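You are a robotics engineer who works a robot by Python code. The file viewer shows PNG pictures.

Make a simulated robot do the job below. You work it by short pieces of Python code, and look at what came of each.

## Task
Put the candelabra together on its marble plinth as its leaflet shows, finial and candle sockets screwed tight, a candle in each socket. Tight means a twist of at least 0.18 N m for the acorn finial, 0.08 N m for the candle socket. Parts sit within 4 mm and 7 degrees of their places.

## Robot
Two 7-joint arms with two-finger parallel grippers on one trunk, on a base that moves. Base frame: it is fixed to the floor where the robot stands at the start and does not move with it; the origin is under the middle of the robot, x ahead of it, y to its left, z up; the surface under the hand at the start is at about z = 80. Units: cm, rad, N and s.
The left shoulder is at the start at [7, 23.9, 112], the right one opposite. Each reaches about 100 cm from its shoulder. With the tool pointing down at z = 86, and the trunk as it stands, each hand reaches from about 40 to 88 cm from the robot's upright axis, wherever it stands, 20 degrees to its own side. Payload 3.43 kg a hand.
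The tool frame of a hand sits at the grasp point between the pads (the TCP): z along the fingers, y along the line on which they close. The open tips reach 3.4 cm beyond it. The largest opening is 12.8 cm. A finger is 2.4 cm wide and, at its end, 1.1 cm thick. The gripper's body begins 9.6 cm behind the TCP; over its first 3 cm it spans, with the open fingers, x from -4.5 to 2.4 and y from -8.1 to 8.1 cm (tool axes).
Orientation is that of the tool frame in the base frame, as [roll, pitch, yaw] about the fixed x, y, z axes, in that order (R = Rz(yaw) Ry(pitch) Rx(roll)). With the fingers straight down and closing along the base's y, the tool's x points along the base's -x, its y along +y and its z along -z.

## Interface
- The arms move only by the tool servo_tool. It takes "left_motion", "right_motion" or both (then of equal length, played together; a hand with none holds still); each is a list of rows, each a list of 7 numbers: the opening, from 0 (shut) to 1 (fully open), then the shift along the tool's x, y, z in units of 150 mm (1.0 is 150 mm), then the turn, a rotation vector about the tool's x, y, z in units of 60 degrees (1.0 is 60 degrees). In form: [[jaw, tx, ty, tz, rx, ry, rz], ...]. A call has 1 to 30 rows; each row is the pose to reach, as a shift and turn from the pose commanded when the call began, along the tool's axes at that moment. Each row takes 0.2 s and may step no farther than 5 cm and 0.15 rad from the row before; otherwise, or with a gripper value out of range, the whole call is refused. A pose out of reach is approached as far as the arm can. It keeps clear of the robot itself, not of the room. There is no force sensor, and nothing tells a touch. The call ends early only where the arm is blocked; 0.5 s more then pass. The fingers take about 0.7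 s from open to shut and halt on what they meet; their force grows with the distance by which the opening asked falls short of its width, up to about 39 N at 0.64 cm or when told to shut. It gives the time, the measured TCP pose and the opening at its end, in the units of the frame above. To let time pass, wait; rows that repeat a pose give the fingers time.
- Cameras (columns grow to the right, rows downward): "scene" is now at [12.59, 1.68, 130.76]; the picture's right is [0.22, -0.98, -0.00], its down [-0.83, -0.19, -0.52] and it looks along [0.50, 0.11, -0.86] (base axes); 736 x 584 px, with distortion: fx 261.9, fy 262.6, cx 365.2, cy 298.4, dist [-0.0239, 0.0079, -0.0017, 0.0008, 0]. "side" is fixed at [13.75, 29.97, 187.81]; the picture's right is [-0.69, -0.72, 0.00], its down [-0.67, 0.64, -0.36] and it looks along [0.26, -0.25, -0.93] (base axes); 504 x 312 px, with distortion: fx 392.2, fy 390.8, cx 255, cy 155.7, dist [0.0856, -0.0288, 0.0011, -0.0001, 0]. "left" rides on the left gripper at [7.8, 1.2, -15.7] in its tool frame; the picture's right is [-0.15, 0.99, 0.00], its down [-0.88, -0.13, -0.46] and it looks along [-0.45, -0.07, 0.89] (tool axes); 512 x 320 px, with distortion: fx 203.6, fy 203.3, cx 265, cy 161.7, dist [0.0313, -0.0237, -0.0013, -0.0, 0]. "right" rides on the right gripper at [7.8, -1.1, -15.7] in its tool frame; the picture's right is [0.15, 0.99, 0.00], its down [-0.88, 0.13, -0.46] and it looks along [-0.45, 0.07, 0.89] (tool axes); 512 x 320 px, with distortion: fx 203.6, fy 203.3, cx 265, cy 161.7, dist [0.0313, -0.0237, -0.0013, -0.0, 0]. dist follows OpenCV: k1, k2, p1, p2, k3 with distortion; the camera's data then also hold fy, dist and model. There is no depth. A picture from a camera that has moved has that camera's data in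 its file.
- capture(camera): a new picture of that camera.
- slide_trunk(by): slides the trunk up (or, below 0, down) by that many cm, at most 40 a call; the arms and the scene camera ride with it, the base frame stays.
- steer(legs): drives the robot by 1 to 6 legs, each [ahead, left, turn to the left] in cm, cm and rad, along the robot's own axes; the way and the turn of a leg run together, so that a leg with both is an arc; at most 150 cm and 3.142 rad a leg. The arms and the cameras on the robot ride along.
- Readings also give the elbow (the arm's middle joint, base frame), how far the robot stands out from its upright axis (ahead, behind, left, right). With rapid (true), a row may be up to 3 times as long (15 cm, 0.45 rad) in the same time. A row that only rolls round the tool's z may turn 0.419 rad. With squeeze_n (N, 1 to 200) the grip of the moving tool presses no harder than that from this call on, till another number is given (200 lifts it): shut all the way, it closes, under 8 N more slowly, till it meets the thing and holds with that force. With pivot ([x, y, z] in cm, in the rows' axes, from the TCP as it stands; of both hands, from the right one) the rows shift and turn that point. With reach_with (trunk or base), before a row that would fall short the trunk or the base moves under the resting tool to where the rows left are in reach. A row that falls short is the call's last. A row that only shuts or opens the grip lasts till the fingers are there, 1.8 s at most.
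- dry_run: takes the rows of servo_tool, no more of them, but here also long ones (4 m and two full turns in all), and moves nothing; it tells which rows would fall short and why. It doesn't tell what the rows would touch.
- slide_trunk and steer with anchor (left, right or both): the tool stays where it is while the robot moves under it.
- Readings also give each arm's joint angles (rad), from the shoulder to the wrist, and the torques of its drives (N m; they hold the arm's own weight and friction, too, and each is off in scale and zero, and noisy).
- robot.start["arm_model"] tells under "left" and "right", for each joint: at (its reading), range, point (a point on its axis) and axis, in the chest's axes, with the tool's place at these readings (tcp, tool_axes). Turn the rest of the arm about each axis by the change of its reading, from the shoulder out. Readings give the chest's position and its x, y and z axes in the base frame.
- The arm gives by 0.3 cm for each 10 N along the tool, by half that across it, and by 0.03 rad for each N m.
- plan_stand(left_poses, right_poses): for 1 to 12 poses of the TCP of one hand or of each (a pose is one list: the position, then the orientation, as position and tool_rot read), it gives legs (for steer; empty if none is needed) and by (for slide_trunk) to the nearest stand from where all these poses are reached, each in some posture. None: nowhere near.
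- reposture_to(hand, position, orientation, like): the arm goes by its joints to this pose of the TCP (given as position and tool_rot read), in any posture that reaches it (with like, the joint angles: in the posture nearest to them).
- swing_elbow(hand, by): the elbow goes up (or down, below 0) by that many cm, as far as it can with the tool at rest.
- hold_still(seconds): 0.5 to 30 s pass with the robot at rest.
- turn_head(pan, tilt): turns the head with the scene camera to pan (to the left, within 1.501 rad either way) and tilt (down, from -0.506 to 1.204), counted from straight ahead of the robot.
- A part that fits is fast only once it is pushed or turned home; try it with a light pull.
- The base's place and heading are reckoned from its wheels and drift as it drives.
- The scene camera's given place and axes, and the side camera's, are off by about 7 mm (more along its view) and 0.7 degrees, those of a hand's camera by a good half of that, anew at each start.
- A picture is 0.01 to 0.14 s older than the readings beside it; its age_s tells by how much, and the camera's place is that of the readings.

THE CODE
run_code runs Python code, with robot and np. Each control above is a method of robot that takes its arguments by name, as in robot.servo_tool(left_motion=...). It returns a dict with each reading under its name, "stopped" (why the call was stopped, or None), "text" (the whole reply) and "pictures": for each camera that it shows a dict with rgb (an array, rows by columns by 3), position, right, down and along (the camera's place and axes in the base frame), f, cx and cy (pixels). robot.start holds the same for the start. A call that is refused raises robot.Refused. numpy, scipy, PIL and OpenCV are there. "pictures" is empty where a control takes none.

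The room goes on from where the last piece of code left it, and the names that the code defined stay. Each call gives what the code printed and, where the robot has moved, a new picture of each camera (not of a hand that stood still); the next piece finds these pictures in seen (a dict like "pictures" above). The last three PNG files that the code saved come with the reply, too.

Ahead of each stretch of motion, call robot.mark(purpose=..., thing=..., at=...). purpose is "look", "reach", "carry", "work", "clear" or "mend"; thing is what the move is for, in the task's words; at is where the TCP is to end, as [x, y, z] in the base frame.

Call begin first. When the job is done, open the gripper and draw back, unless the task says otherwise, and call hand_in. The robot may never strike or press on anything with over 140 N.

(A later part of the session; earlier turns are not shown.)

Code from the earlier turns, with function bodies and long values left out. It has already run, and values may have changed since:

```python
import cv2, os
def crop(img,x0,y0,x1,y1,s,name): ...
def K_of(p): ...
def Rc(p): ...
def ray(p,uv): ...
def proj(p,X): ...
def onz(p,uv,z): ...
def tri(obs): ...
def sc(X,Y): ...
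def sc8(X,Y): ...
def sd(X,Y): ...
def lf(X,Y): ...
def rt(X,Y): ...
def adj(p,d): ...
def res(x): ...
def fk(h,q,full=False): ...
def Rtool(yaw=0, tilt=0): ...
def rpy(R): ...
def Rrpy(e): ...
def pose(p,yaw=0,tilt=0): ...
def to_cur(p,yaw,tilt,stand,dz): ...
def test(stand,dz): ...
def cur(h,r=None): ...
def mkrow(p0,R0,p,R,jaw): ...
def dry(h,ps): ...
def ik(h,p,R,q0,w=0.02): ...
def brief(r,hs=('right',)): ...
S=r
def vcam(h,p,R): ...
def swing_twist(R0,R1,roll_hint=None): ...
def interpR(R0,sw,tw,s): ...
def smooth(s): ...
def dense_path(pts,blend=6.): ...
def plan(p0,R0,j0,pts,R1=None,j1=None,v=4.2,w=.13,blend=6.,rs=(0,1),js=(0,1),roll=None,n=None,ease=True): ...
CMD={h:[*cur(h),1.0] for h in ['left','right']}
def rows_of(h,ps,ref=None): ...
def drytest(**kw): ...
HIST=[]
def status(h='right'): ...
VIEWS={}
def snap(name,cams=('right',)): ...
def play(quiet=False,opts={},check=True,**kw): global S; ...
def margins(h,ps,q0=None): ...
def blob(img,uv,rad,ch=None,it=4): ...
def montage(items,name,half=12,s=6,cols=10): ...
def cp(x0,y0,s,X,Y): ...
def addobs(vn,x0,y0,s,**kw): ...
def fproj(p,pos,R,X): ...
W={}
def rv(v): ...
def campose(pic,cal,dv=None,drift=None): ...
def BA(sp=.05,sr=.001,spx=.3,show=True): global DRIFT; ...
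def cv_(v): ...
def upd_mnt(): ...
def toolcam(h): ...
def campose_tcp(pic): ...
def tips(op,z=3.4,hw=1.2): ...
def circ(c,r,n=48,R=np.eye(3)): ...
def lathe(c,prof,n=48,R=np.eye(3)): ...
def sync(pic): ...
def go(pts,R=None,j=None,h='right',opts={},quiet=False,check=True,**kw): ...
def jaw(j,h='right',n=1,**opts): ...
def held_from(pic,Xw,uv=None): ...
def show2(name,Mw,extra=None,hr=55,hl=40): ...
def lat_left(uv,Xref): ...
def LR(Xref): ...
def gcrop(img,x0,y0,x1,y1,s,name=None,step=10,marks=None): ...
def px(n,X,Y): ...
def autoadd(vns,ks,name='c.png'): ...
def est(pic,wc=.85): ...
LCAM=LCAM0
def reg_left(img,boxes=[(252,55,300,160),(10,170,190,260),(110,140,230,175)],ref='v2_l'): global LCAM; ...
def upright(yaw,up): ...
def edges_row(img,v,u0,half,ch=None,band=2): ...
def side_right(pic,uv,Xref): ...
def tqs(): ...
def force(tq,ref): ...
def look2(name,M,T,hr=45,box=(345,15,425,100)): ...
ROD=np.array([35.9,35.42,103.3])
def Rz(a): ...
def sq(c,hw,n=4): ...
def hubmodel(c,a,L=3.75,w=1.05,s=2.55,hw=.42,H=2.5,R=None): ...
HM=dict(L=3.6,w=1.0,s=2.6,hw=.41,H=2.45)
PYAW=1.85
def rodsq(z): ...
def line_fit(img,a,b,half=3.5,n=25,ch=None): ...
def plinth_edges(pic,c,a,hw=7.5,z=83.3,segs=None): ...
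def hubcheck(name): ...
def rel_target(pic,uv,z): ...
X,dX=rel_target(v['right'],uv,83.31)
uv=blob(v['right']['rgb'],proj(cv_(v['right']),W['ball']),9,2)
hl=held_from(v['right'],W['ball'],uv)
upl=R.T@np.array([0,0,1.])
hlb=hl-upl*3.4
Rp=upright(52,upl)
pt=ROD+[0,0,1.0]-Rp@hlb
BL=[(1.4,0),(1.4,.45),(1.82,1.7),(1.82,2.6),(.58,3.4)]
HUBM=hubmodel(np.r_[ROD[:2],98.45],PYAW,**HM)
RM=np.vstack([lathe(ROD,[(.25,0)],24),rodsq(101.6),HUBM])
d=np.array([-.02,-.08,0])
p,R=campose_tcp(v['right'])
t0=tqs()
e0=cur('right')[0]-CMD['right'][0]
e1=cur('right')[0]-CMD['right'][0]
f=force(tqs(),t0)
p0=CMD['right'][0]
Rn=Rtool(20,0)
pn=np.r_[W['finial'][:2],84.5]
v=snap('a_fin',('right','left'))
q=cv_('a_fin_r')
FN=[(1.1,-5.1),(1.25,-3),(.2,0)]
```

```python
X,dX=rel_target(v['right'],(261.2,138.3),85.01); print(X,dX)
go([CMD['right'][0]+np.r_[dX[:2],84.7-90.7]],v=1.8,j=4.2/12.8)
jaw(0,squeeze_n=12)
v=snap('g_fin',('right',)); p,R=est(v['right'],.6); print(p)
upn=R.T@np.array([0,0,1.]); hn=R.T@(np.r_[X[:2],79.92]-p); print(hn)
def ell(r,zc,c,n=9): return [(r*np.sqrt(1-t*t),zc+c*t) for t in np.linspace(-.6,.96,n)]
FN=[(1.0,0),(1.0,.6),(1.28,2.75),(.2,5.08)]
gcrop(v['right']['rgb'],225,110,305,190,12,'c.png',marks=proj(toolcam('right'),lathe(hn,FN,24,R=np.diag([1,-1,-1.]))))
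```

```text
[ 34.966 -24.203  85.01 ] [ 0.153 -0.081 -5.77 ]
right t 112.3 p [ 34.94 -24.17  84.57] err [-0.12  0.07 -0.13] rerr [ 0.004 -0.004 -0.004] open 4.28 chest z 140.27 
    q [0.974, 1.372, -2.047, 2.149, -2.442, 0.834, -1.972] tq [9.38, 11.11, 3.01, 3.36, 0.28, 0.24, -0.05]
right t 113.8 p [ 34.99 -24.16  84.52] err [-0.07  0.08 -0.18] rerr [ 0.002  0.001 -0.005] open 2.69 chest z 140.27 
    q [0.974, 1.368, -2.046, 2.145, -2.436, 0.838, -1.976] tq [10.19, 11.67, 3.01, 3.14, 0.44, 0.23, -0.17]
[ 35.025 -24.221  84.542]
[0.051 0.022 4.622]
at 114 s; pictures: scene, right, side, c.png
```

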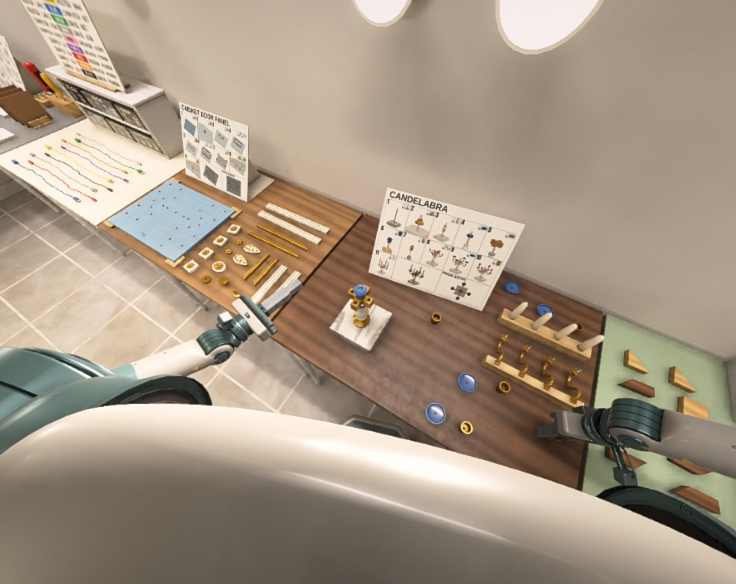

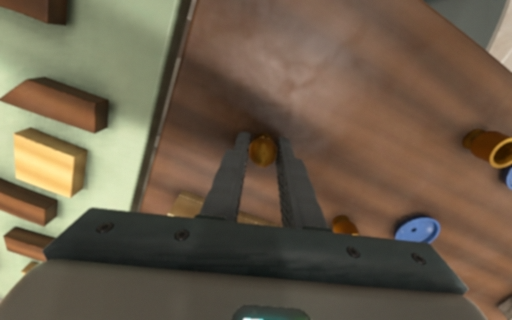

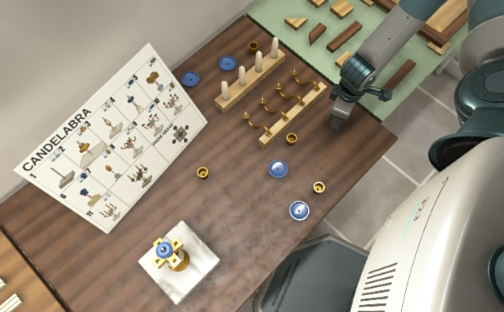

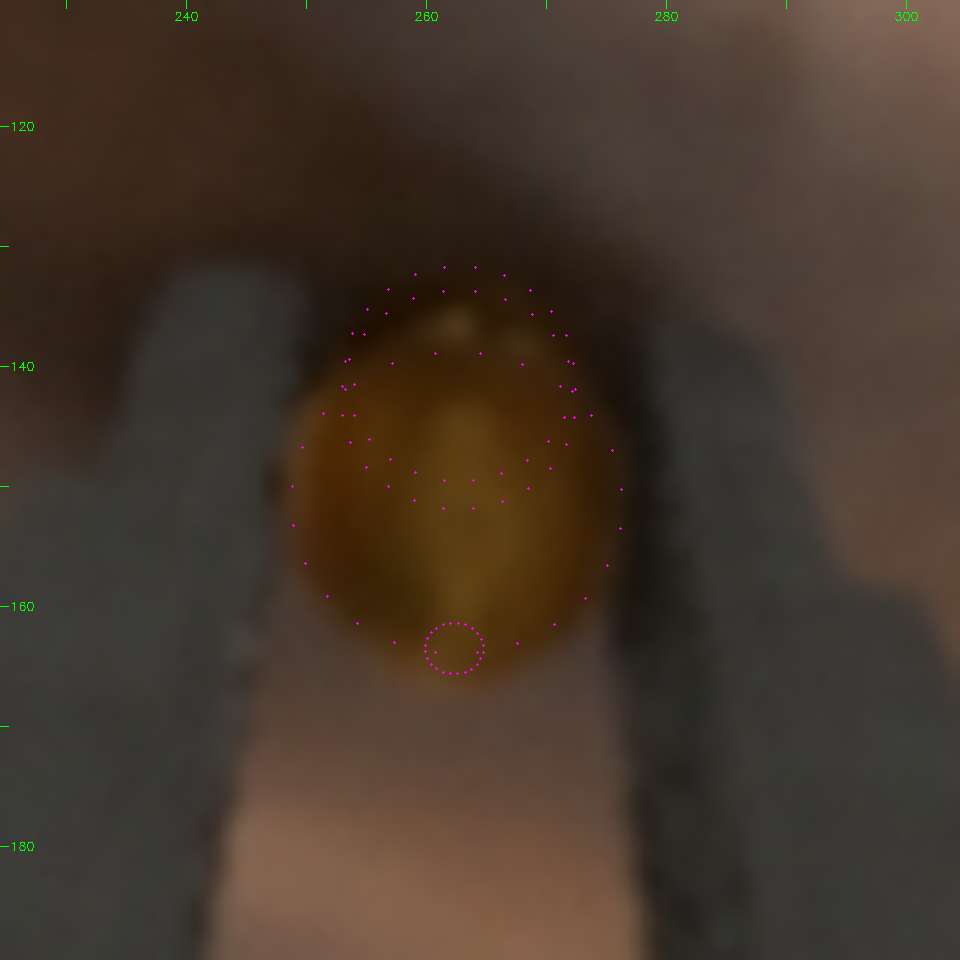

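```python
Rp=upright(98,upn); pt=ROD+[0,0,.9]-Rp@hn
robot.mark(purpose='carry',thing='acorn finial',at=list(map(float,pt-[0,0,1.2])))
p0=CMD['right'][0]
go([p0+[1.5,1,10],[40,6,104],pt+[0,-7,2.5],pt+[0,0,2.5],pt],Rp,blend=6,v=4,rs=(.15,.85))
print([ (k,S[k]) for k in S if 'allow' in k])
v=snap('h_fin',('right','left')); print(reg_left(v['left']['rgb']))
p,R=campose_tcp(v['right']); print(p+R@hn, p-CMD['right'][0])
FN=[(1.0,0),(1.0,.6),(1.33,2.75),(.2,5.08)]
RM=np.vstack([lathe(ROD,[(.25,0),(1.15,-1.35),(1.78,-2.2)],24),HUBM])
look2('h_fin',lathe(p+R@hn,FN,24),RM,box=(345,0,425,85))
```

```text
right t 119.4 p [ 35.89  35.36 108.97] err [-0.04 -0.11  0.15] rerr [ 0.006 -0.003 -0.006] open 2.69 chest z 140.2 
    q [1.51, 0.052, -1.705, 1.763, -1.663, 1.44, -2.773] tq [28.76, -0.09, 9.07, 0.39, 0.49, 0.32, -0.12]
[("right joints allow a turn about the tool's z of", [5.934, -0.175])]
(array([ 0.28, -0.25], dtype=float32), 0.991)
[ 35.858  35.385 104.427] [-0.055 -0.073  0.228]
at 119 s; pictures: scene, right, left, side, a.png, b.png
```

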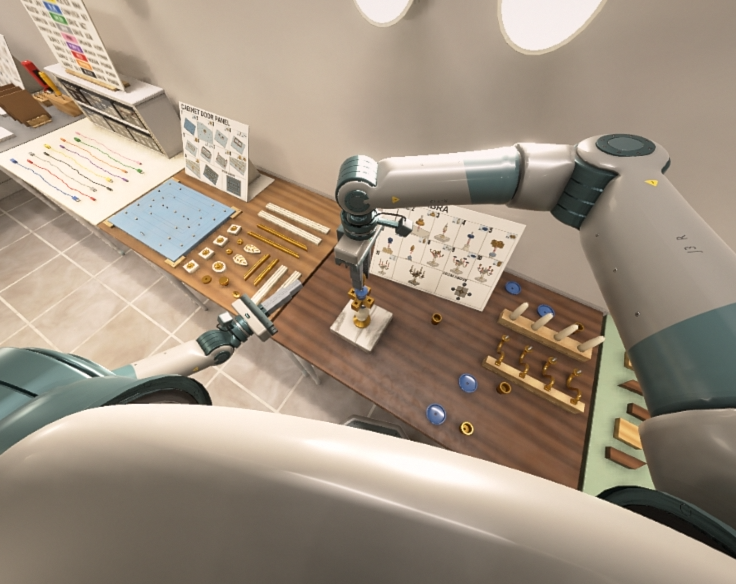

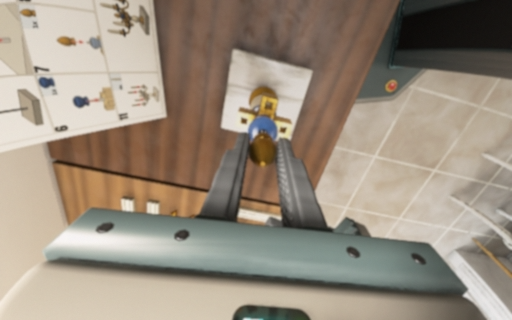

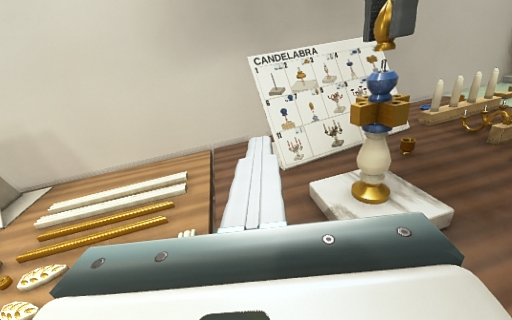

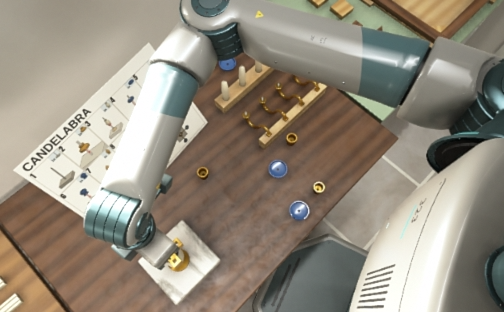

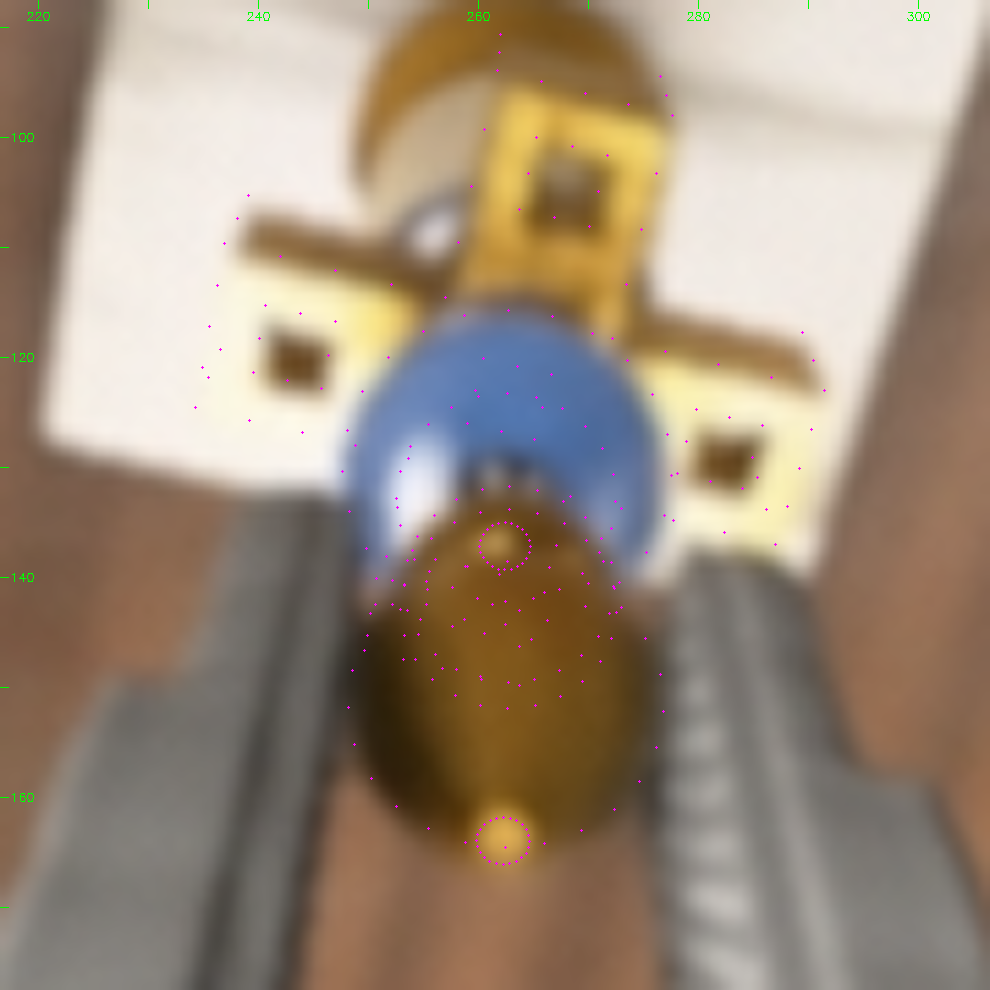

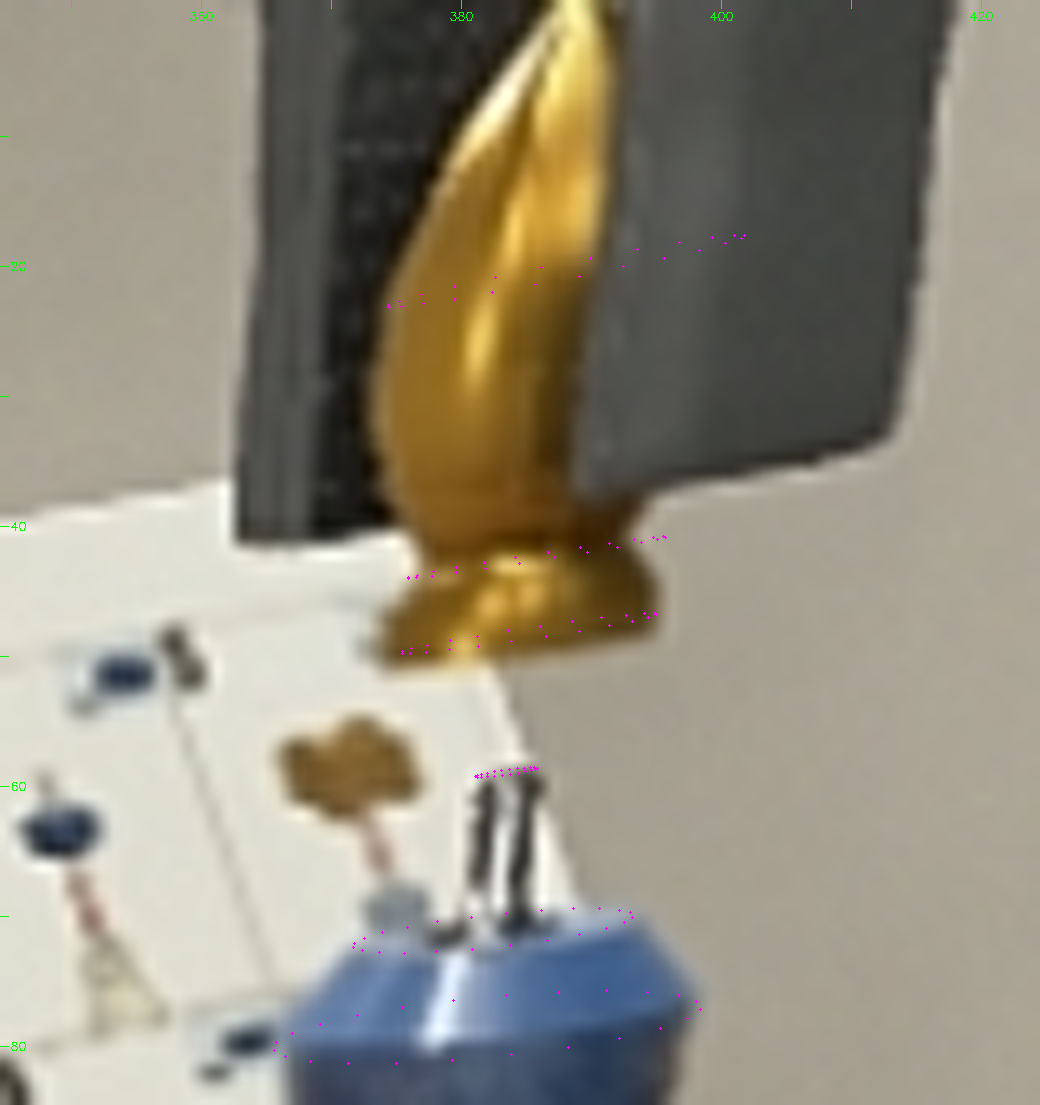

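```python
t0=tqs(); p0=CMD['right'][0]
go([p0+[-.02,0,-1.3]],v=.45); print(force(tqs(),t0))
def fincheck(name,box=(345,10,425,95)):
    v=snap(name,('right','left')); print(reg_left(v['left']['rgb']))
    p,R=campose_tcp(v['right']); print(p+R@hn, p-CMD['right'][0])
    look2(name,lathe(p+R@hn,FN,24),RM,box=box); return v
FN=[(1.1,0),(1.1,.3),(1.33,2.1),(.2,5.15)]; hn=np.array([.03,.02,4.72])
v=fincheck('h_fin2')
```

```text
right t 120.8 p [ 35.95  35.33 107.48] err [ 0.04 -0.14 -0.04] rerr [ 0.003  0.001 -0.005] open 2.69 chest z 140.2 
    q [1.491, 0.049, -1.721, 1.749, -1.679, 1.428, -2.78] tq [27.85, -1.24, 8.71, -0.48, 0.1, 0.07, -0.19]
[-0.7 -1.9  2.7]
(array([ 0.2 , -0.27], dtype=float32), 0.993)
[ 36.006  35.289 102.96 ] [ 0.119 -0.163  0.158]
at 121 s; pictures: scene, right, side, a.png, b.png
```

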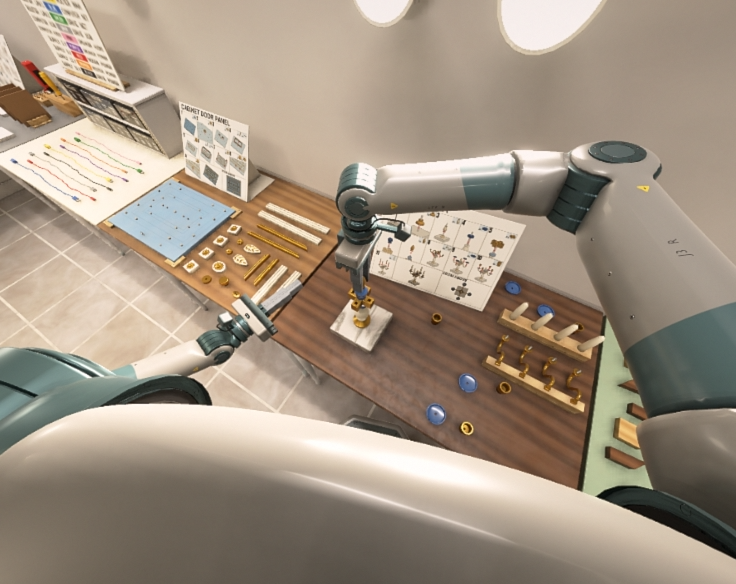

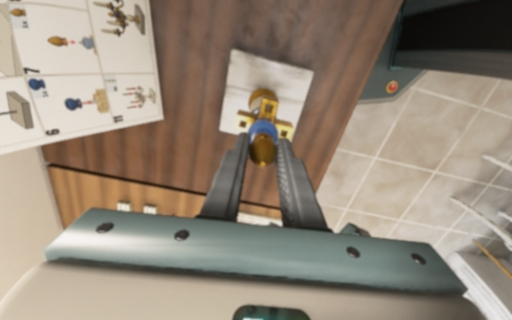

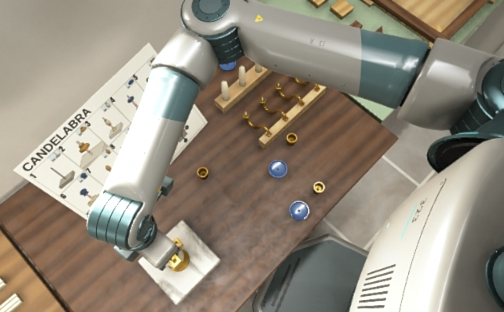

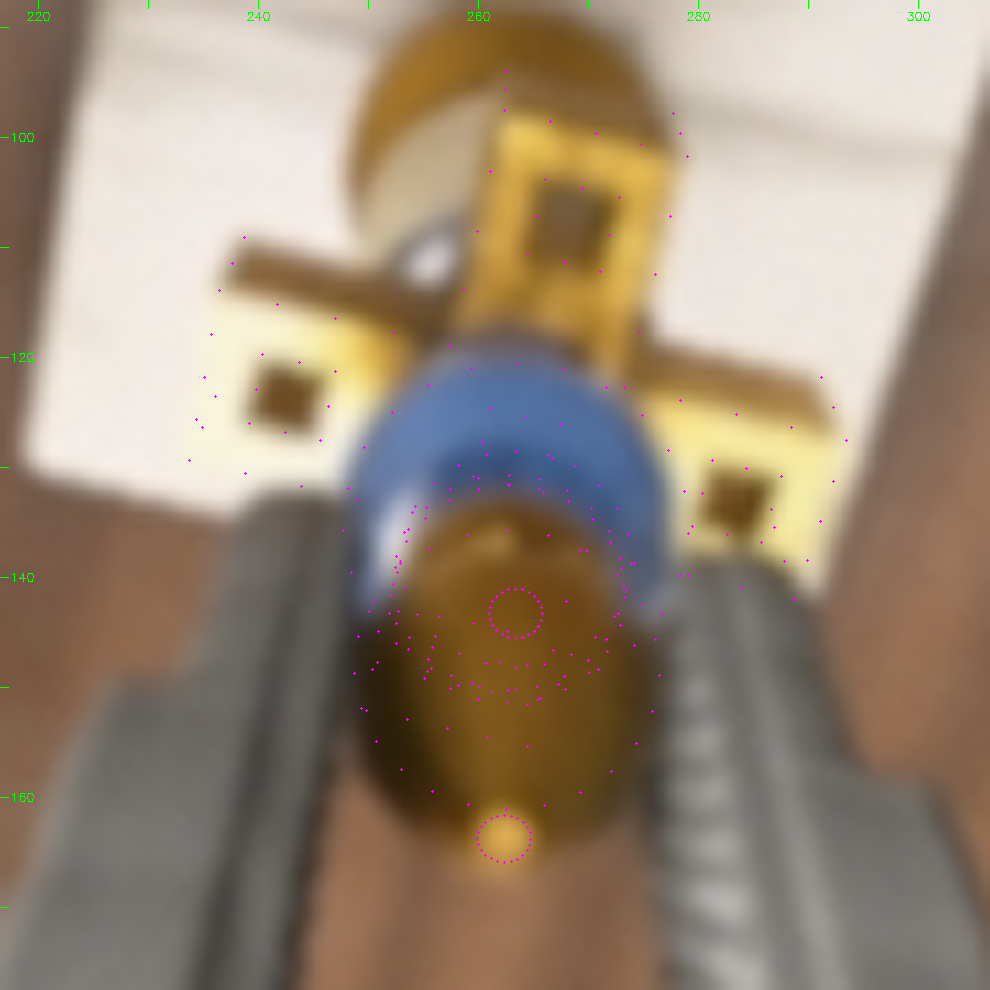

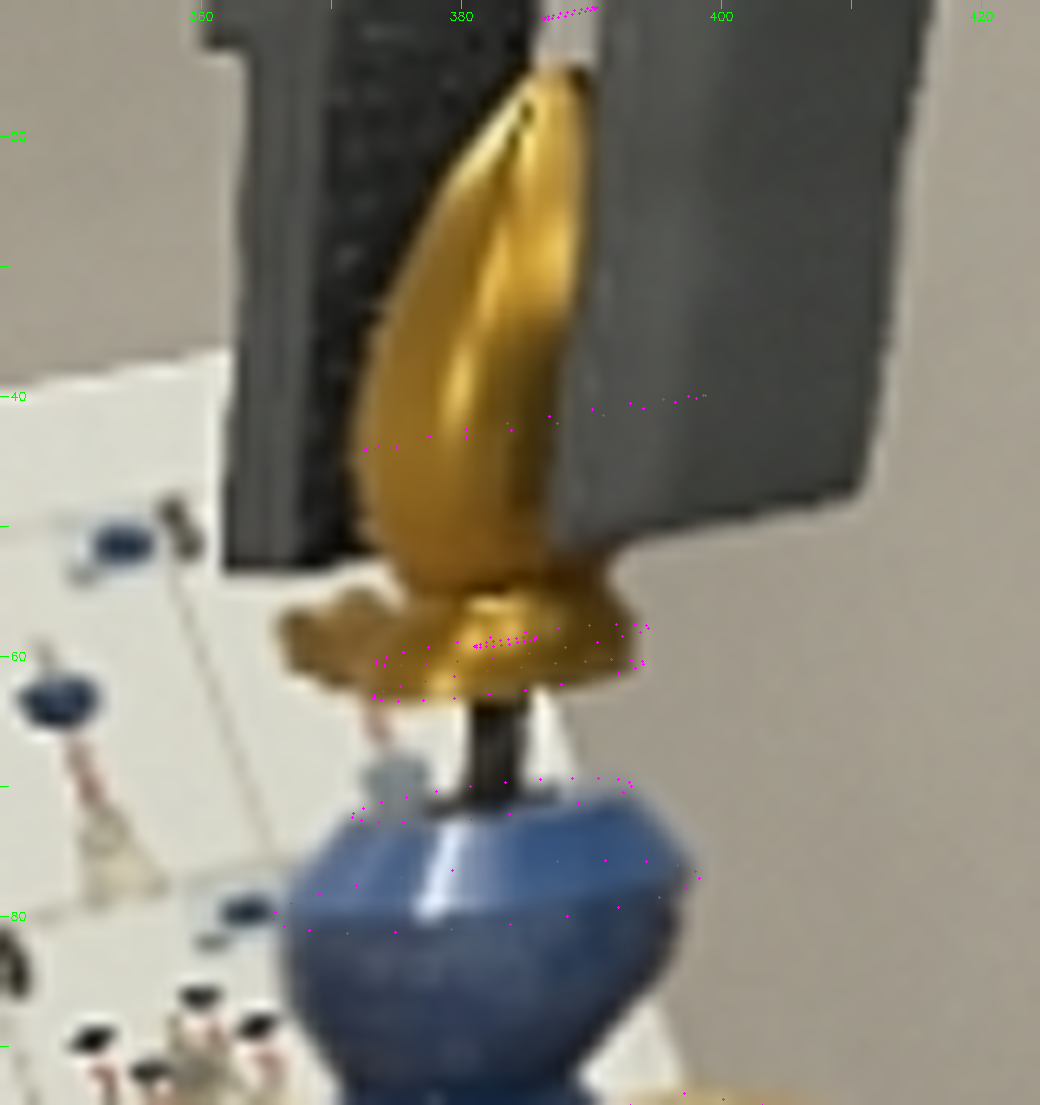

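```python
p0=CMD['right'][0]
go([p0+[0,0,-.4]],n=2); print(force(tqs(),t0))
v=fincheck('h_fin3')
def zrow(img,u,v0,v1,ch=2):
    from scipy.interpolate import CubicSpline
    col=img[:,int(u)-1:int(u)+2,ch].astype(float).mean(1); ys=np.arange(v0,v1+1); g=CubicSpline(ys,col[ys]).derivative(); yy=np.linspace(v0,v1,300)
    y=yy[np.argmax(g(yy))]; return y.round(2),lat_left((u,y),ROD)[1]
for n in ['h_fin2_l','h_fin3_l']: print(zrow(VIEWS[n]['rgb'],389,58,69))
```

```text
right t 121.5 p [ 35.78  35.38 107.32] err [-0.13 -0.09  0.2 ] rerr [ 0.    -0.002 -0.007] open 2.69 chest z 140.2 
    q [1.487, 0.045, -1.724, 1.744, -1.682, 1.426, -2.78] tq [26.85, -1.76, 8.66, -0.37, -0.04, -0.4, -0.11]
[-0.2 -3.8  4.8]
(array([ 0.19, -0.25], dtype=float32), 0.993)
[ 35.802  35.444 102.66 ] [-0.085 -0.008  0.257]
(np.float64(62.41), 102.84)
(np.float64(65.47), 102.5)
at 122 s; pictures: scene, right, side, a.png, b.png
```

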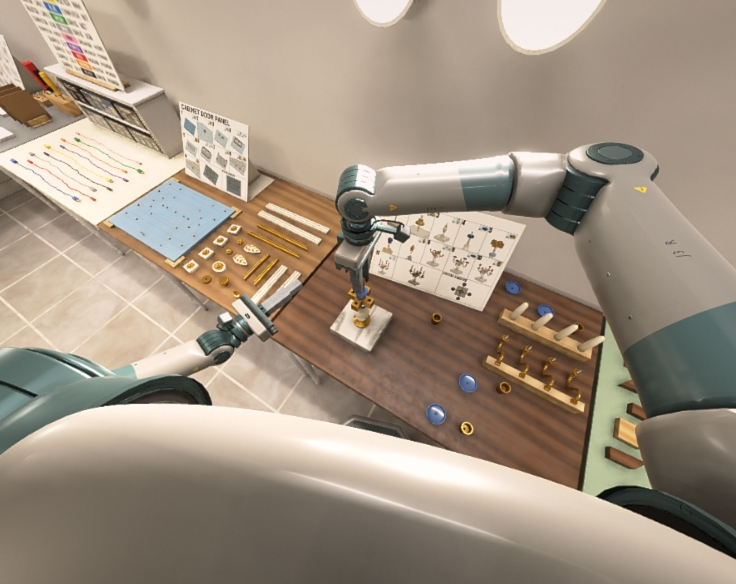

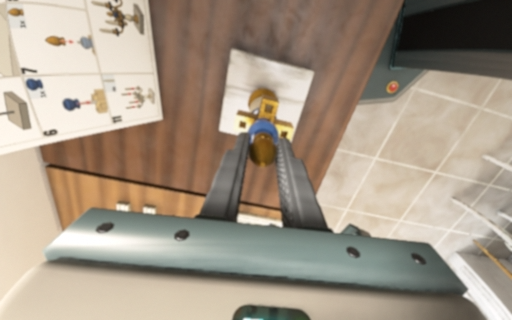

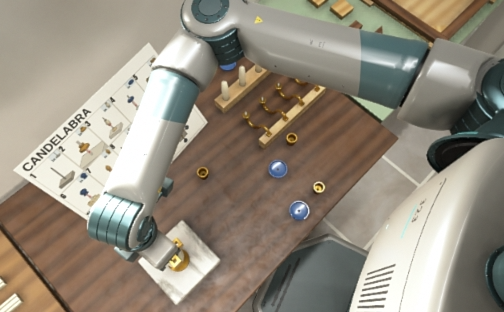

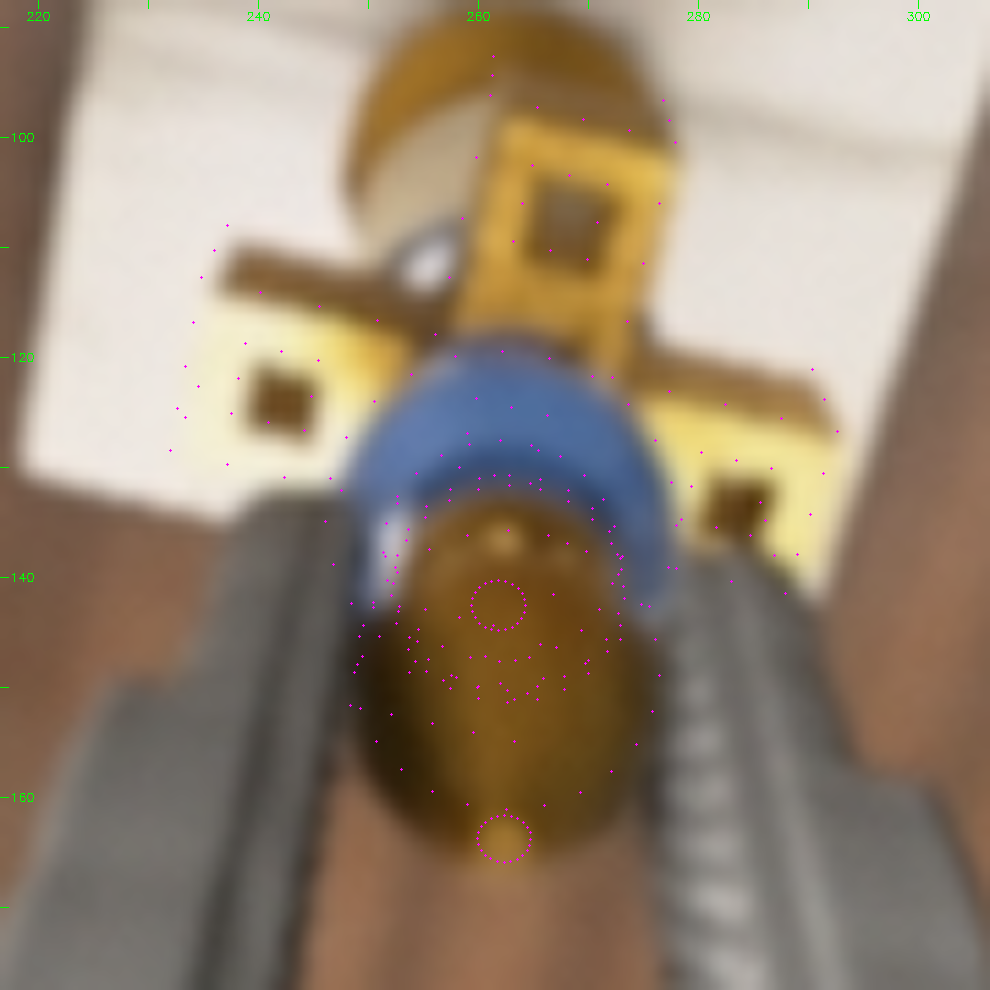

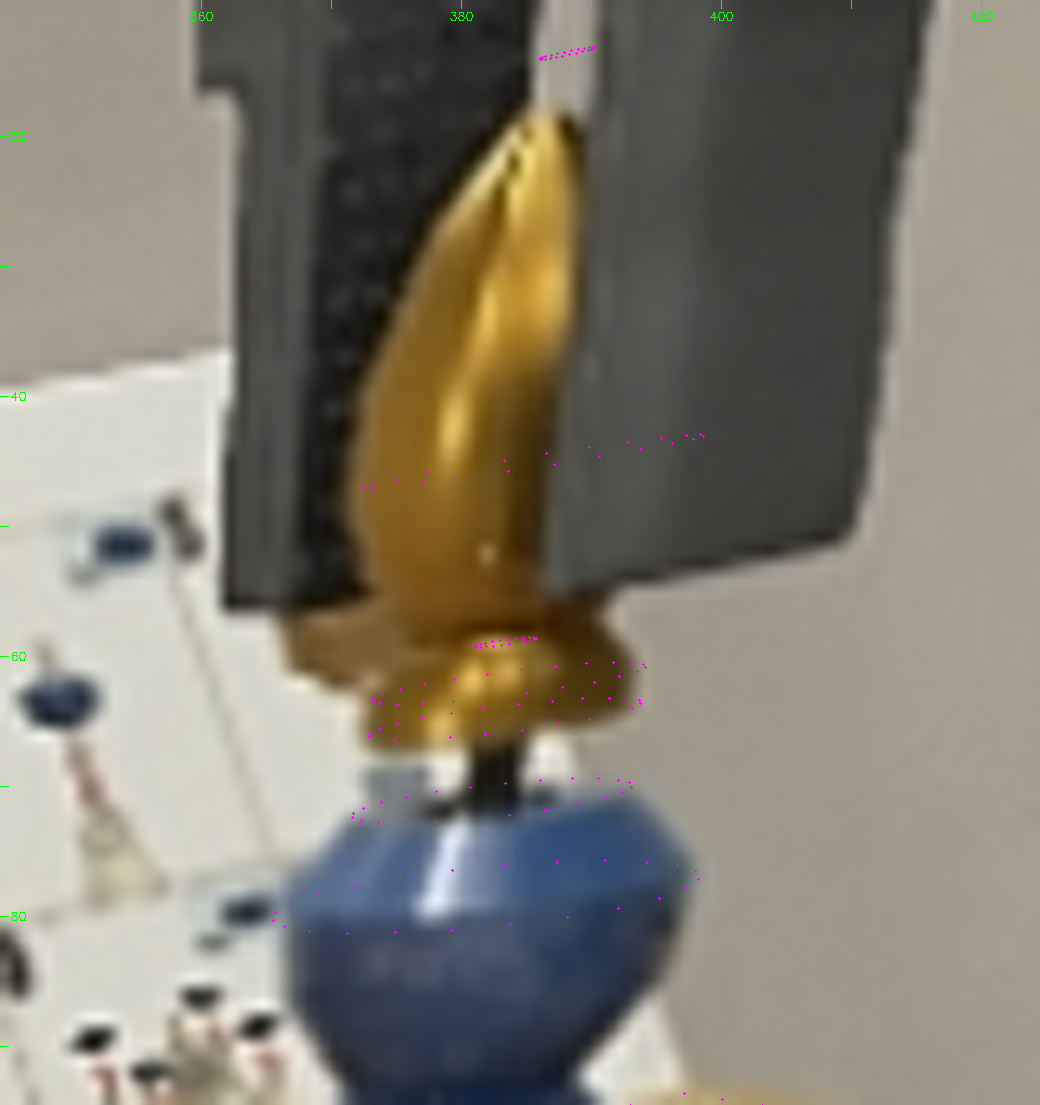

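```python
def twist(deg,dz=0,step=.3,j=None,lat=(0,0),opts={},quiet=False):
    "clockwise (from above) about the tool's own axis"
    p0,R0,j0=CMD['right']; n=max(1,int(np.ceil(abs(np.radians(deg))/step))); j=j0 if j is None else j
    ps=[(p0+np.r_[np.array(lat)*min(1,(i+1)/2),dz*(i+1)/n],R0@Rz(deg*(i+1)/n),j) for i in range(n)]
    for a in range(0,n,30):
        rows=[]
        pp,RR,_=CMD['right']
        for i,(p,R,jj) in enumerate(ps[a:a+30]):
            rows.append([float(jj)]+list(map(float,RR.T@(p-pp)/15))+[0.,0.,float(deg*(i+1)/n/60)])
        global S
        S=robot.servo_tool(right_motion=rows,**opts); CMD['right']=list(ps[a:a+30][-1])
        HIST.append(({h:list(CMD[h]) for h in CMD},{k:v for k,v in S.items() if k!='pictures'}))
        if S['stopped'] or 'short' in S['text']: print(S['text']); raise RuntimeError('stopped')
    if not quiet: status()
robot.mark(purpose='work',thing='acorn finial',at=list(map(float,CMD['right'][0]-[0,0,.6])))
twist(180,dz=-.25,lat=(0,-.1)); print(force(tqs(),t0))
v=fincheck('h_fin4'); print(zrow(v['left']['rgb'],389,60,71))
```

```text
right t 124.5 p [ 35.95  35.4  106.88] err [0.04 0.03 0.01] rerr [ 0.003  0.002 -0.007] open 2.69 chest z 140.27 
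    q [1.346, 0.058, -1.571, 1.742, -1.794, 1.59, 0.33] tq [27.15, 0.94, 7.13, 0.79, -0.43, 0.9, -0.04]
[-3.   0.9  4.5]
(array([ 0.26, -0.29], dtype=float32), 0.991)
[ 35.78   35.592 102.264] [-0.112  0.166  0.111]
(np.float64(68.28), 102.18)
at 124 s; pictures: scene, right, left, side, a.png, b.png
```

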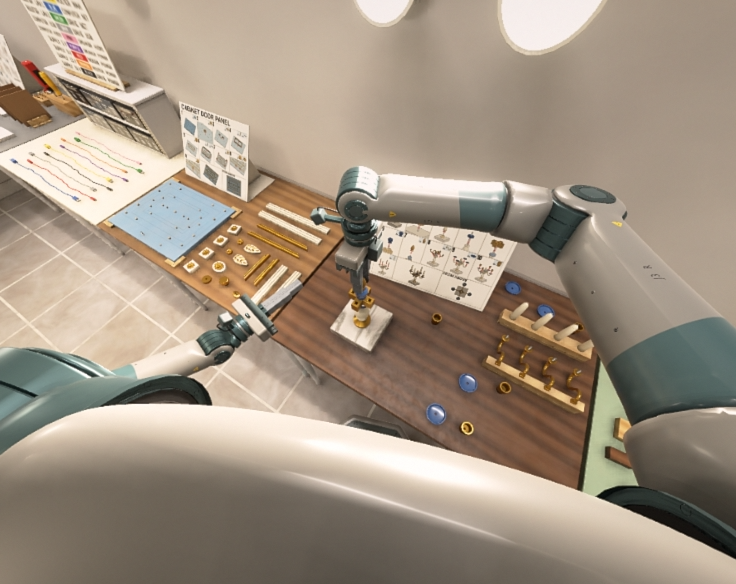

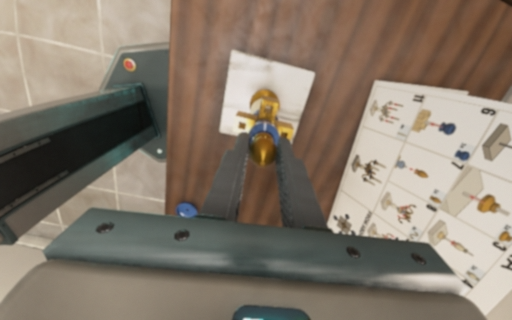

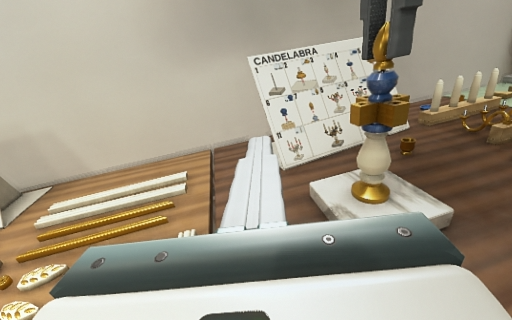

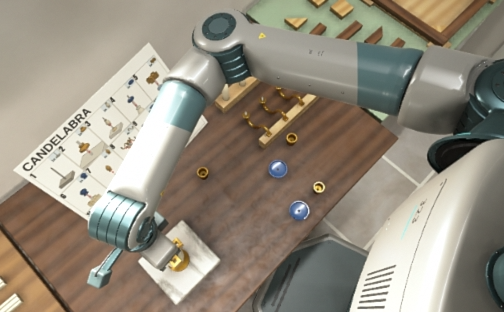

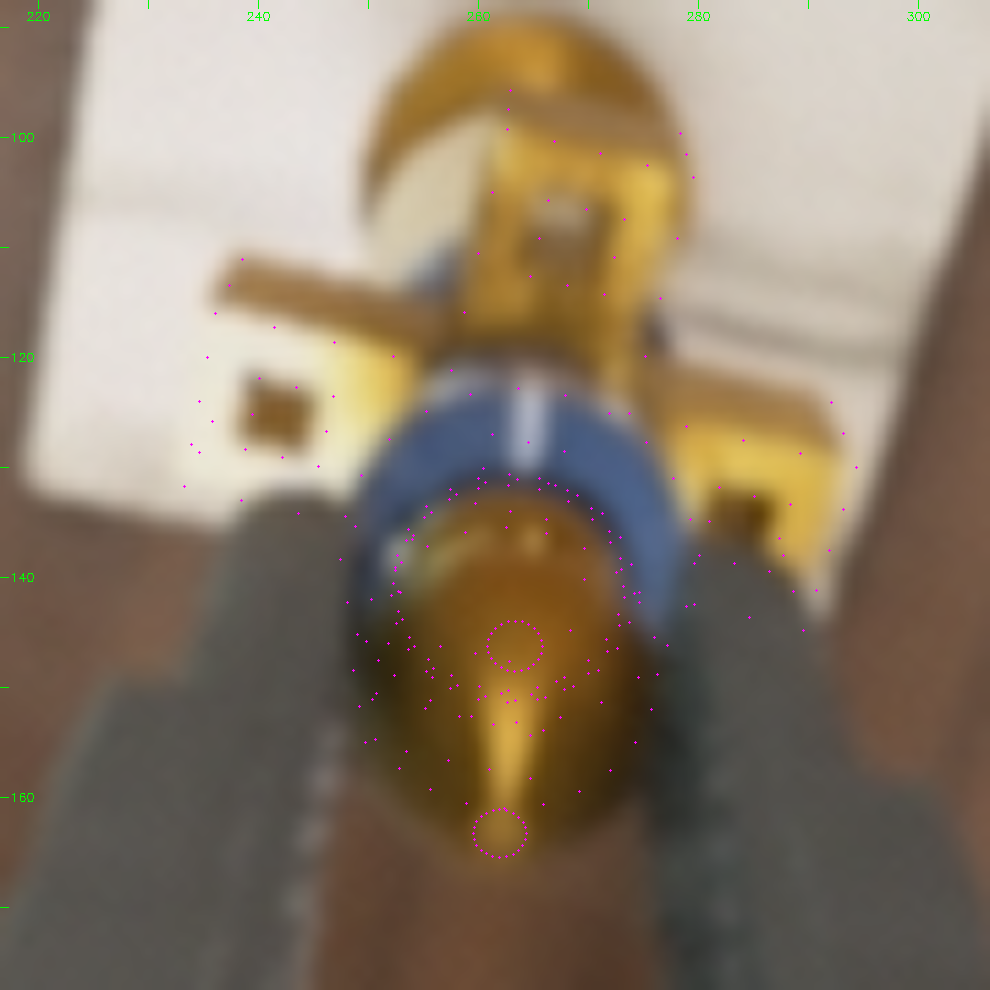

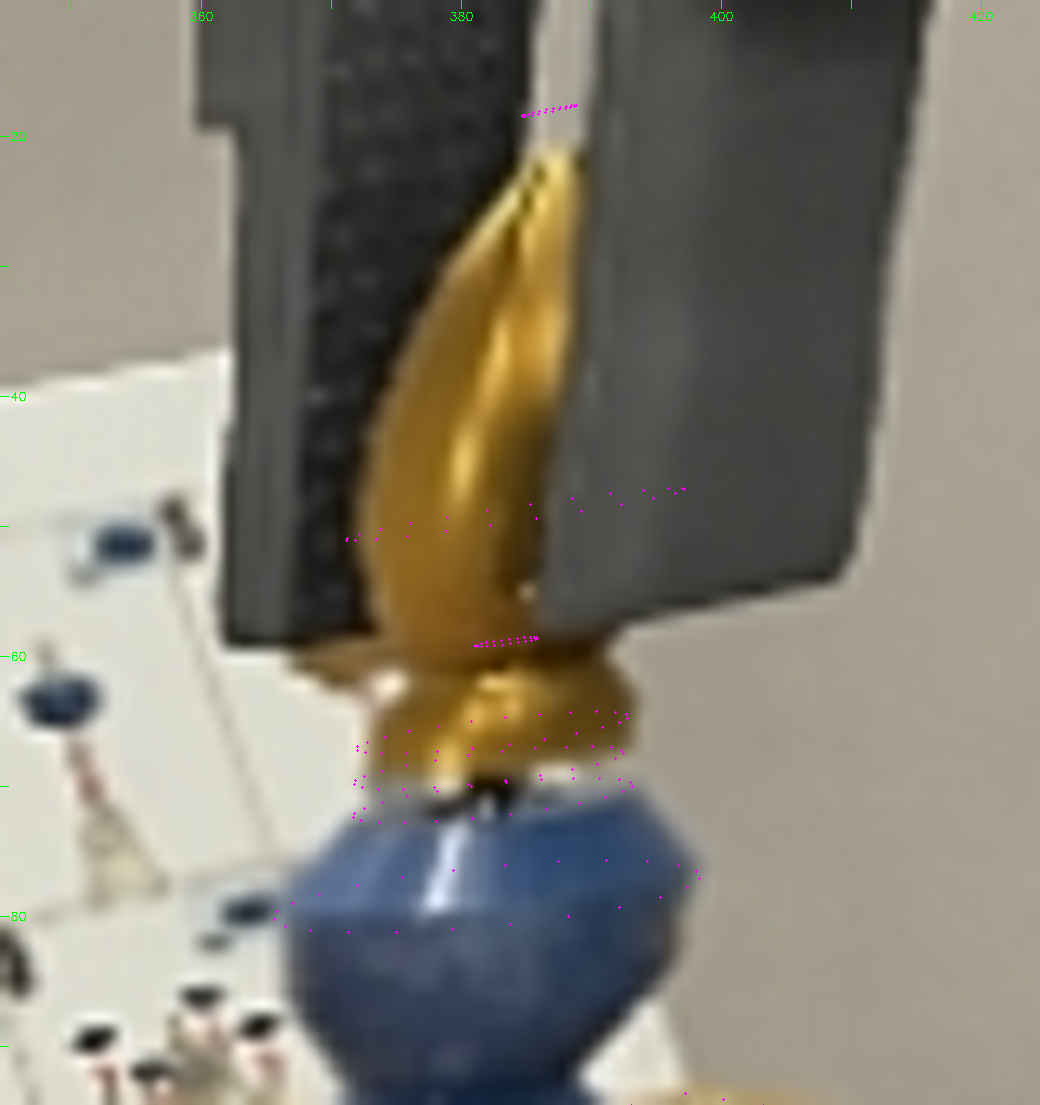

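```python
twist(145,dz=-.25,lat=(-.05,0)); print(force(tqs(),t0))
v=fincheck('h_fin5'); print(zrow(v['left']['rgb'],389,64,72))
gcrop(v['left']['rgb'],365,50,405,85,24,'a.png')
```

```text
right t 126.9 p [ 35.9   35.4  106.97] err [0.04 0.03 0.35] rerr [ 0.003 -0.005 -0.005] open 2.69 chest z 140.1 
    q [1.199, 0.045, -1.403, 1.749, -1.925, 1.77, 2.81] tq [24.43, -2.81, 6.02, 2.0, 0.45, 0.54, 0.0]
[2.  1.2 6.2]
(array([ 0.25, -0.29], dtype=float32), 0.991)
[ 35.88   35.333 102.28 ] [-0.007 -0.032  0.377]
(np.float64(68.39), 102.17)
at 127 s; pictures: scene, right, left, side, b.png, a.png
```

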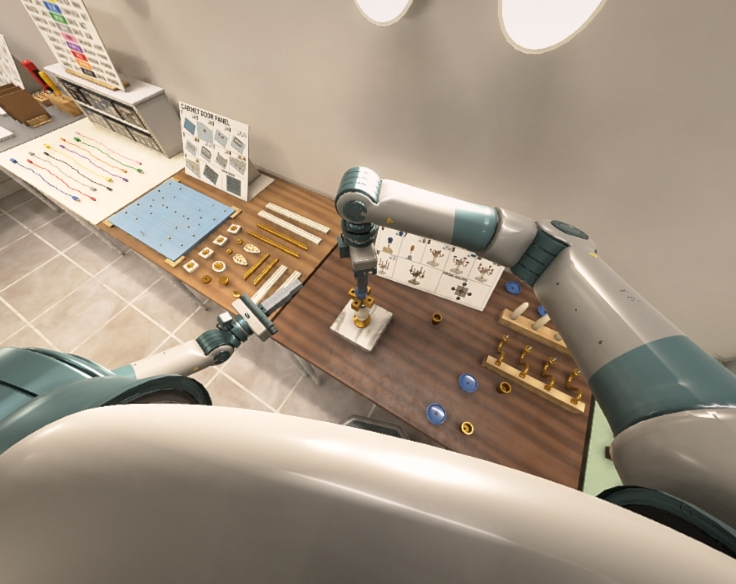

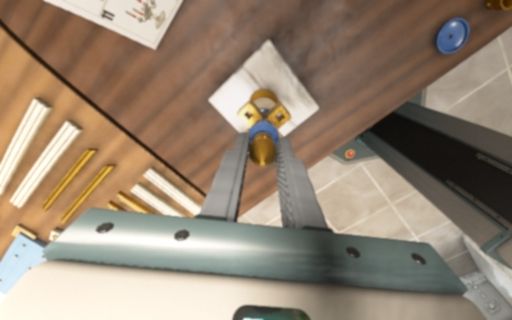

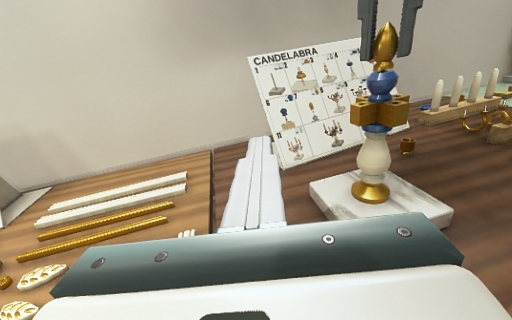

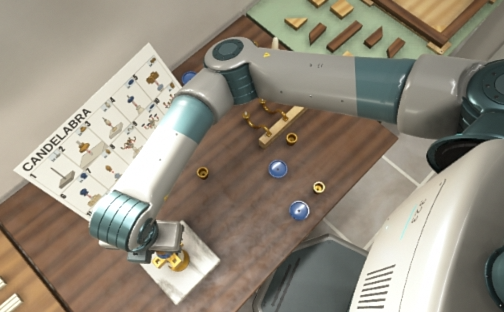

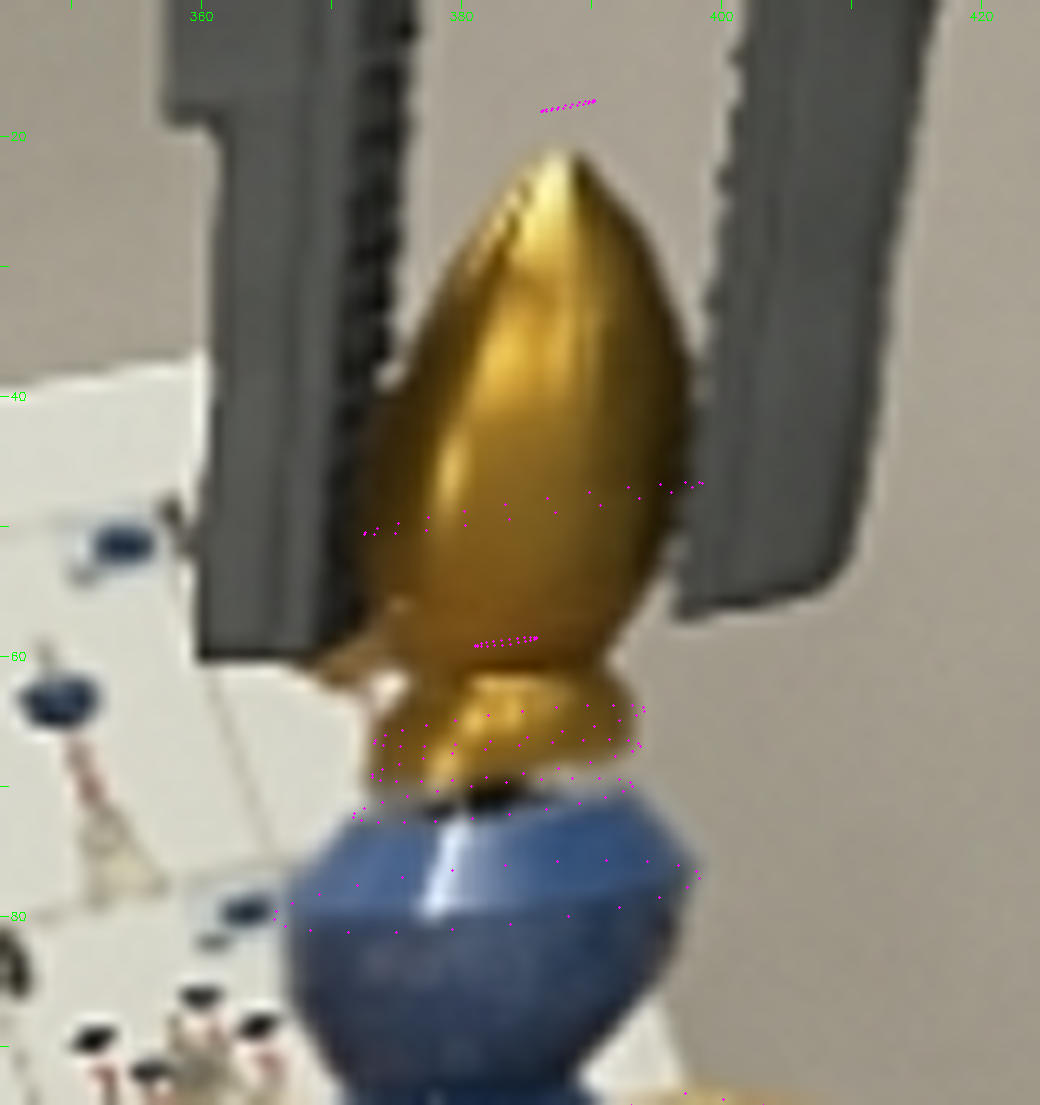

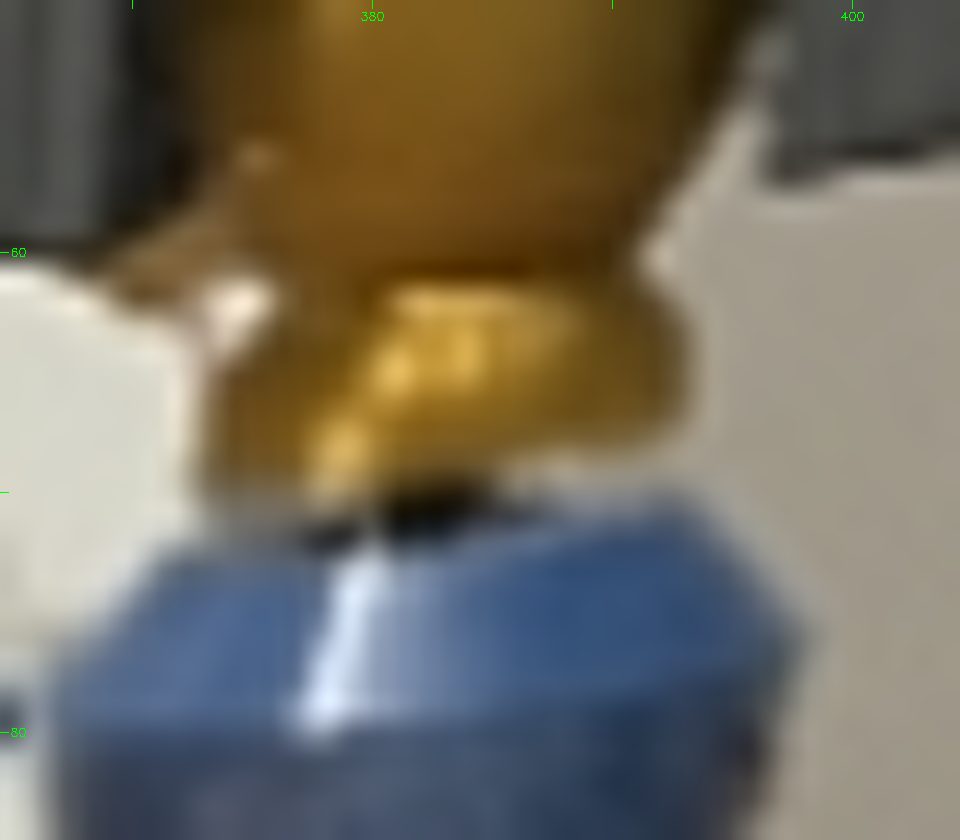

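```python
def shift_of(A,B,box,mode=cv2.MOTION_TRANSLATION):
    x0,y0,x1,y1=box
    f=lambda I:(I[...,0].astype(np.float32)-I[...,2].astype(np.float32))
    w=np.array([[1,0,x0],[0,1,y0]],np.float32)
    cc,w=cv2.findTransformECC(f(A)[y0:y1,x0:x1],f(B),w,mode,(3,80,1e-5),None,3)
    return np.array([w[0,2]-x0,w[1,2]-y0]).round(2),round(cc,3)
def rewind(deg,jopen,dz=0,lat=(0,0),sq=12):
    jaw(jopen/12.8,squeeze_n=sq) if False else play(opts=dict(squeeze_n=sq),check=False,quiet=True,right=[(CMD['right'][0]+[0,0,dz],CMD['right'][1],jopen/12.8)]*2)
    twist(-deg,step=.41,lat=lat,quiet=True)
rewind(325,4.0,dz=.25); status()
v=snap('h_fin6',('right','left')); print(reg_left(v['left']['rgb']))
p,R=campose_tcp(v['right']); print(p)
look2('h_fin6',lathe(np.r_[ROD[:2],102.2],FN,24),RM,box=(345,10,425,95))
```

```text
right t 130.9 p [ 35.93  35.37 106.83] err [ 0.07 -0.   -0.04] rerr [-0.002 -0.001 -0.003] open 3.98 chest z 140.09 
    q [1.504, 0.042, -1.754, 1.744, -1.67, 1.398, -2.78] tq [27.99, -0.95, 8.06, 0.15, 0.43, 0.25, -0.12]
(array([ 0.28, -0.31], dtype=float32), 0.99)
[ 35.953  35.415 106.783]
at 131 s; pictures: scene, right, side, a.png, b.png
```

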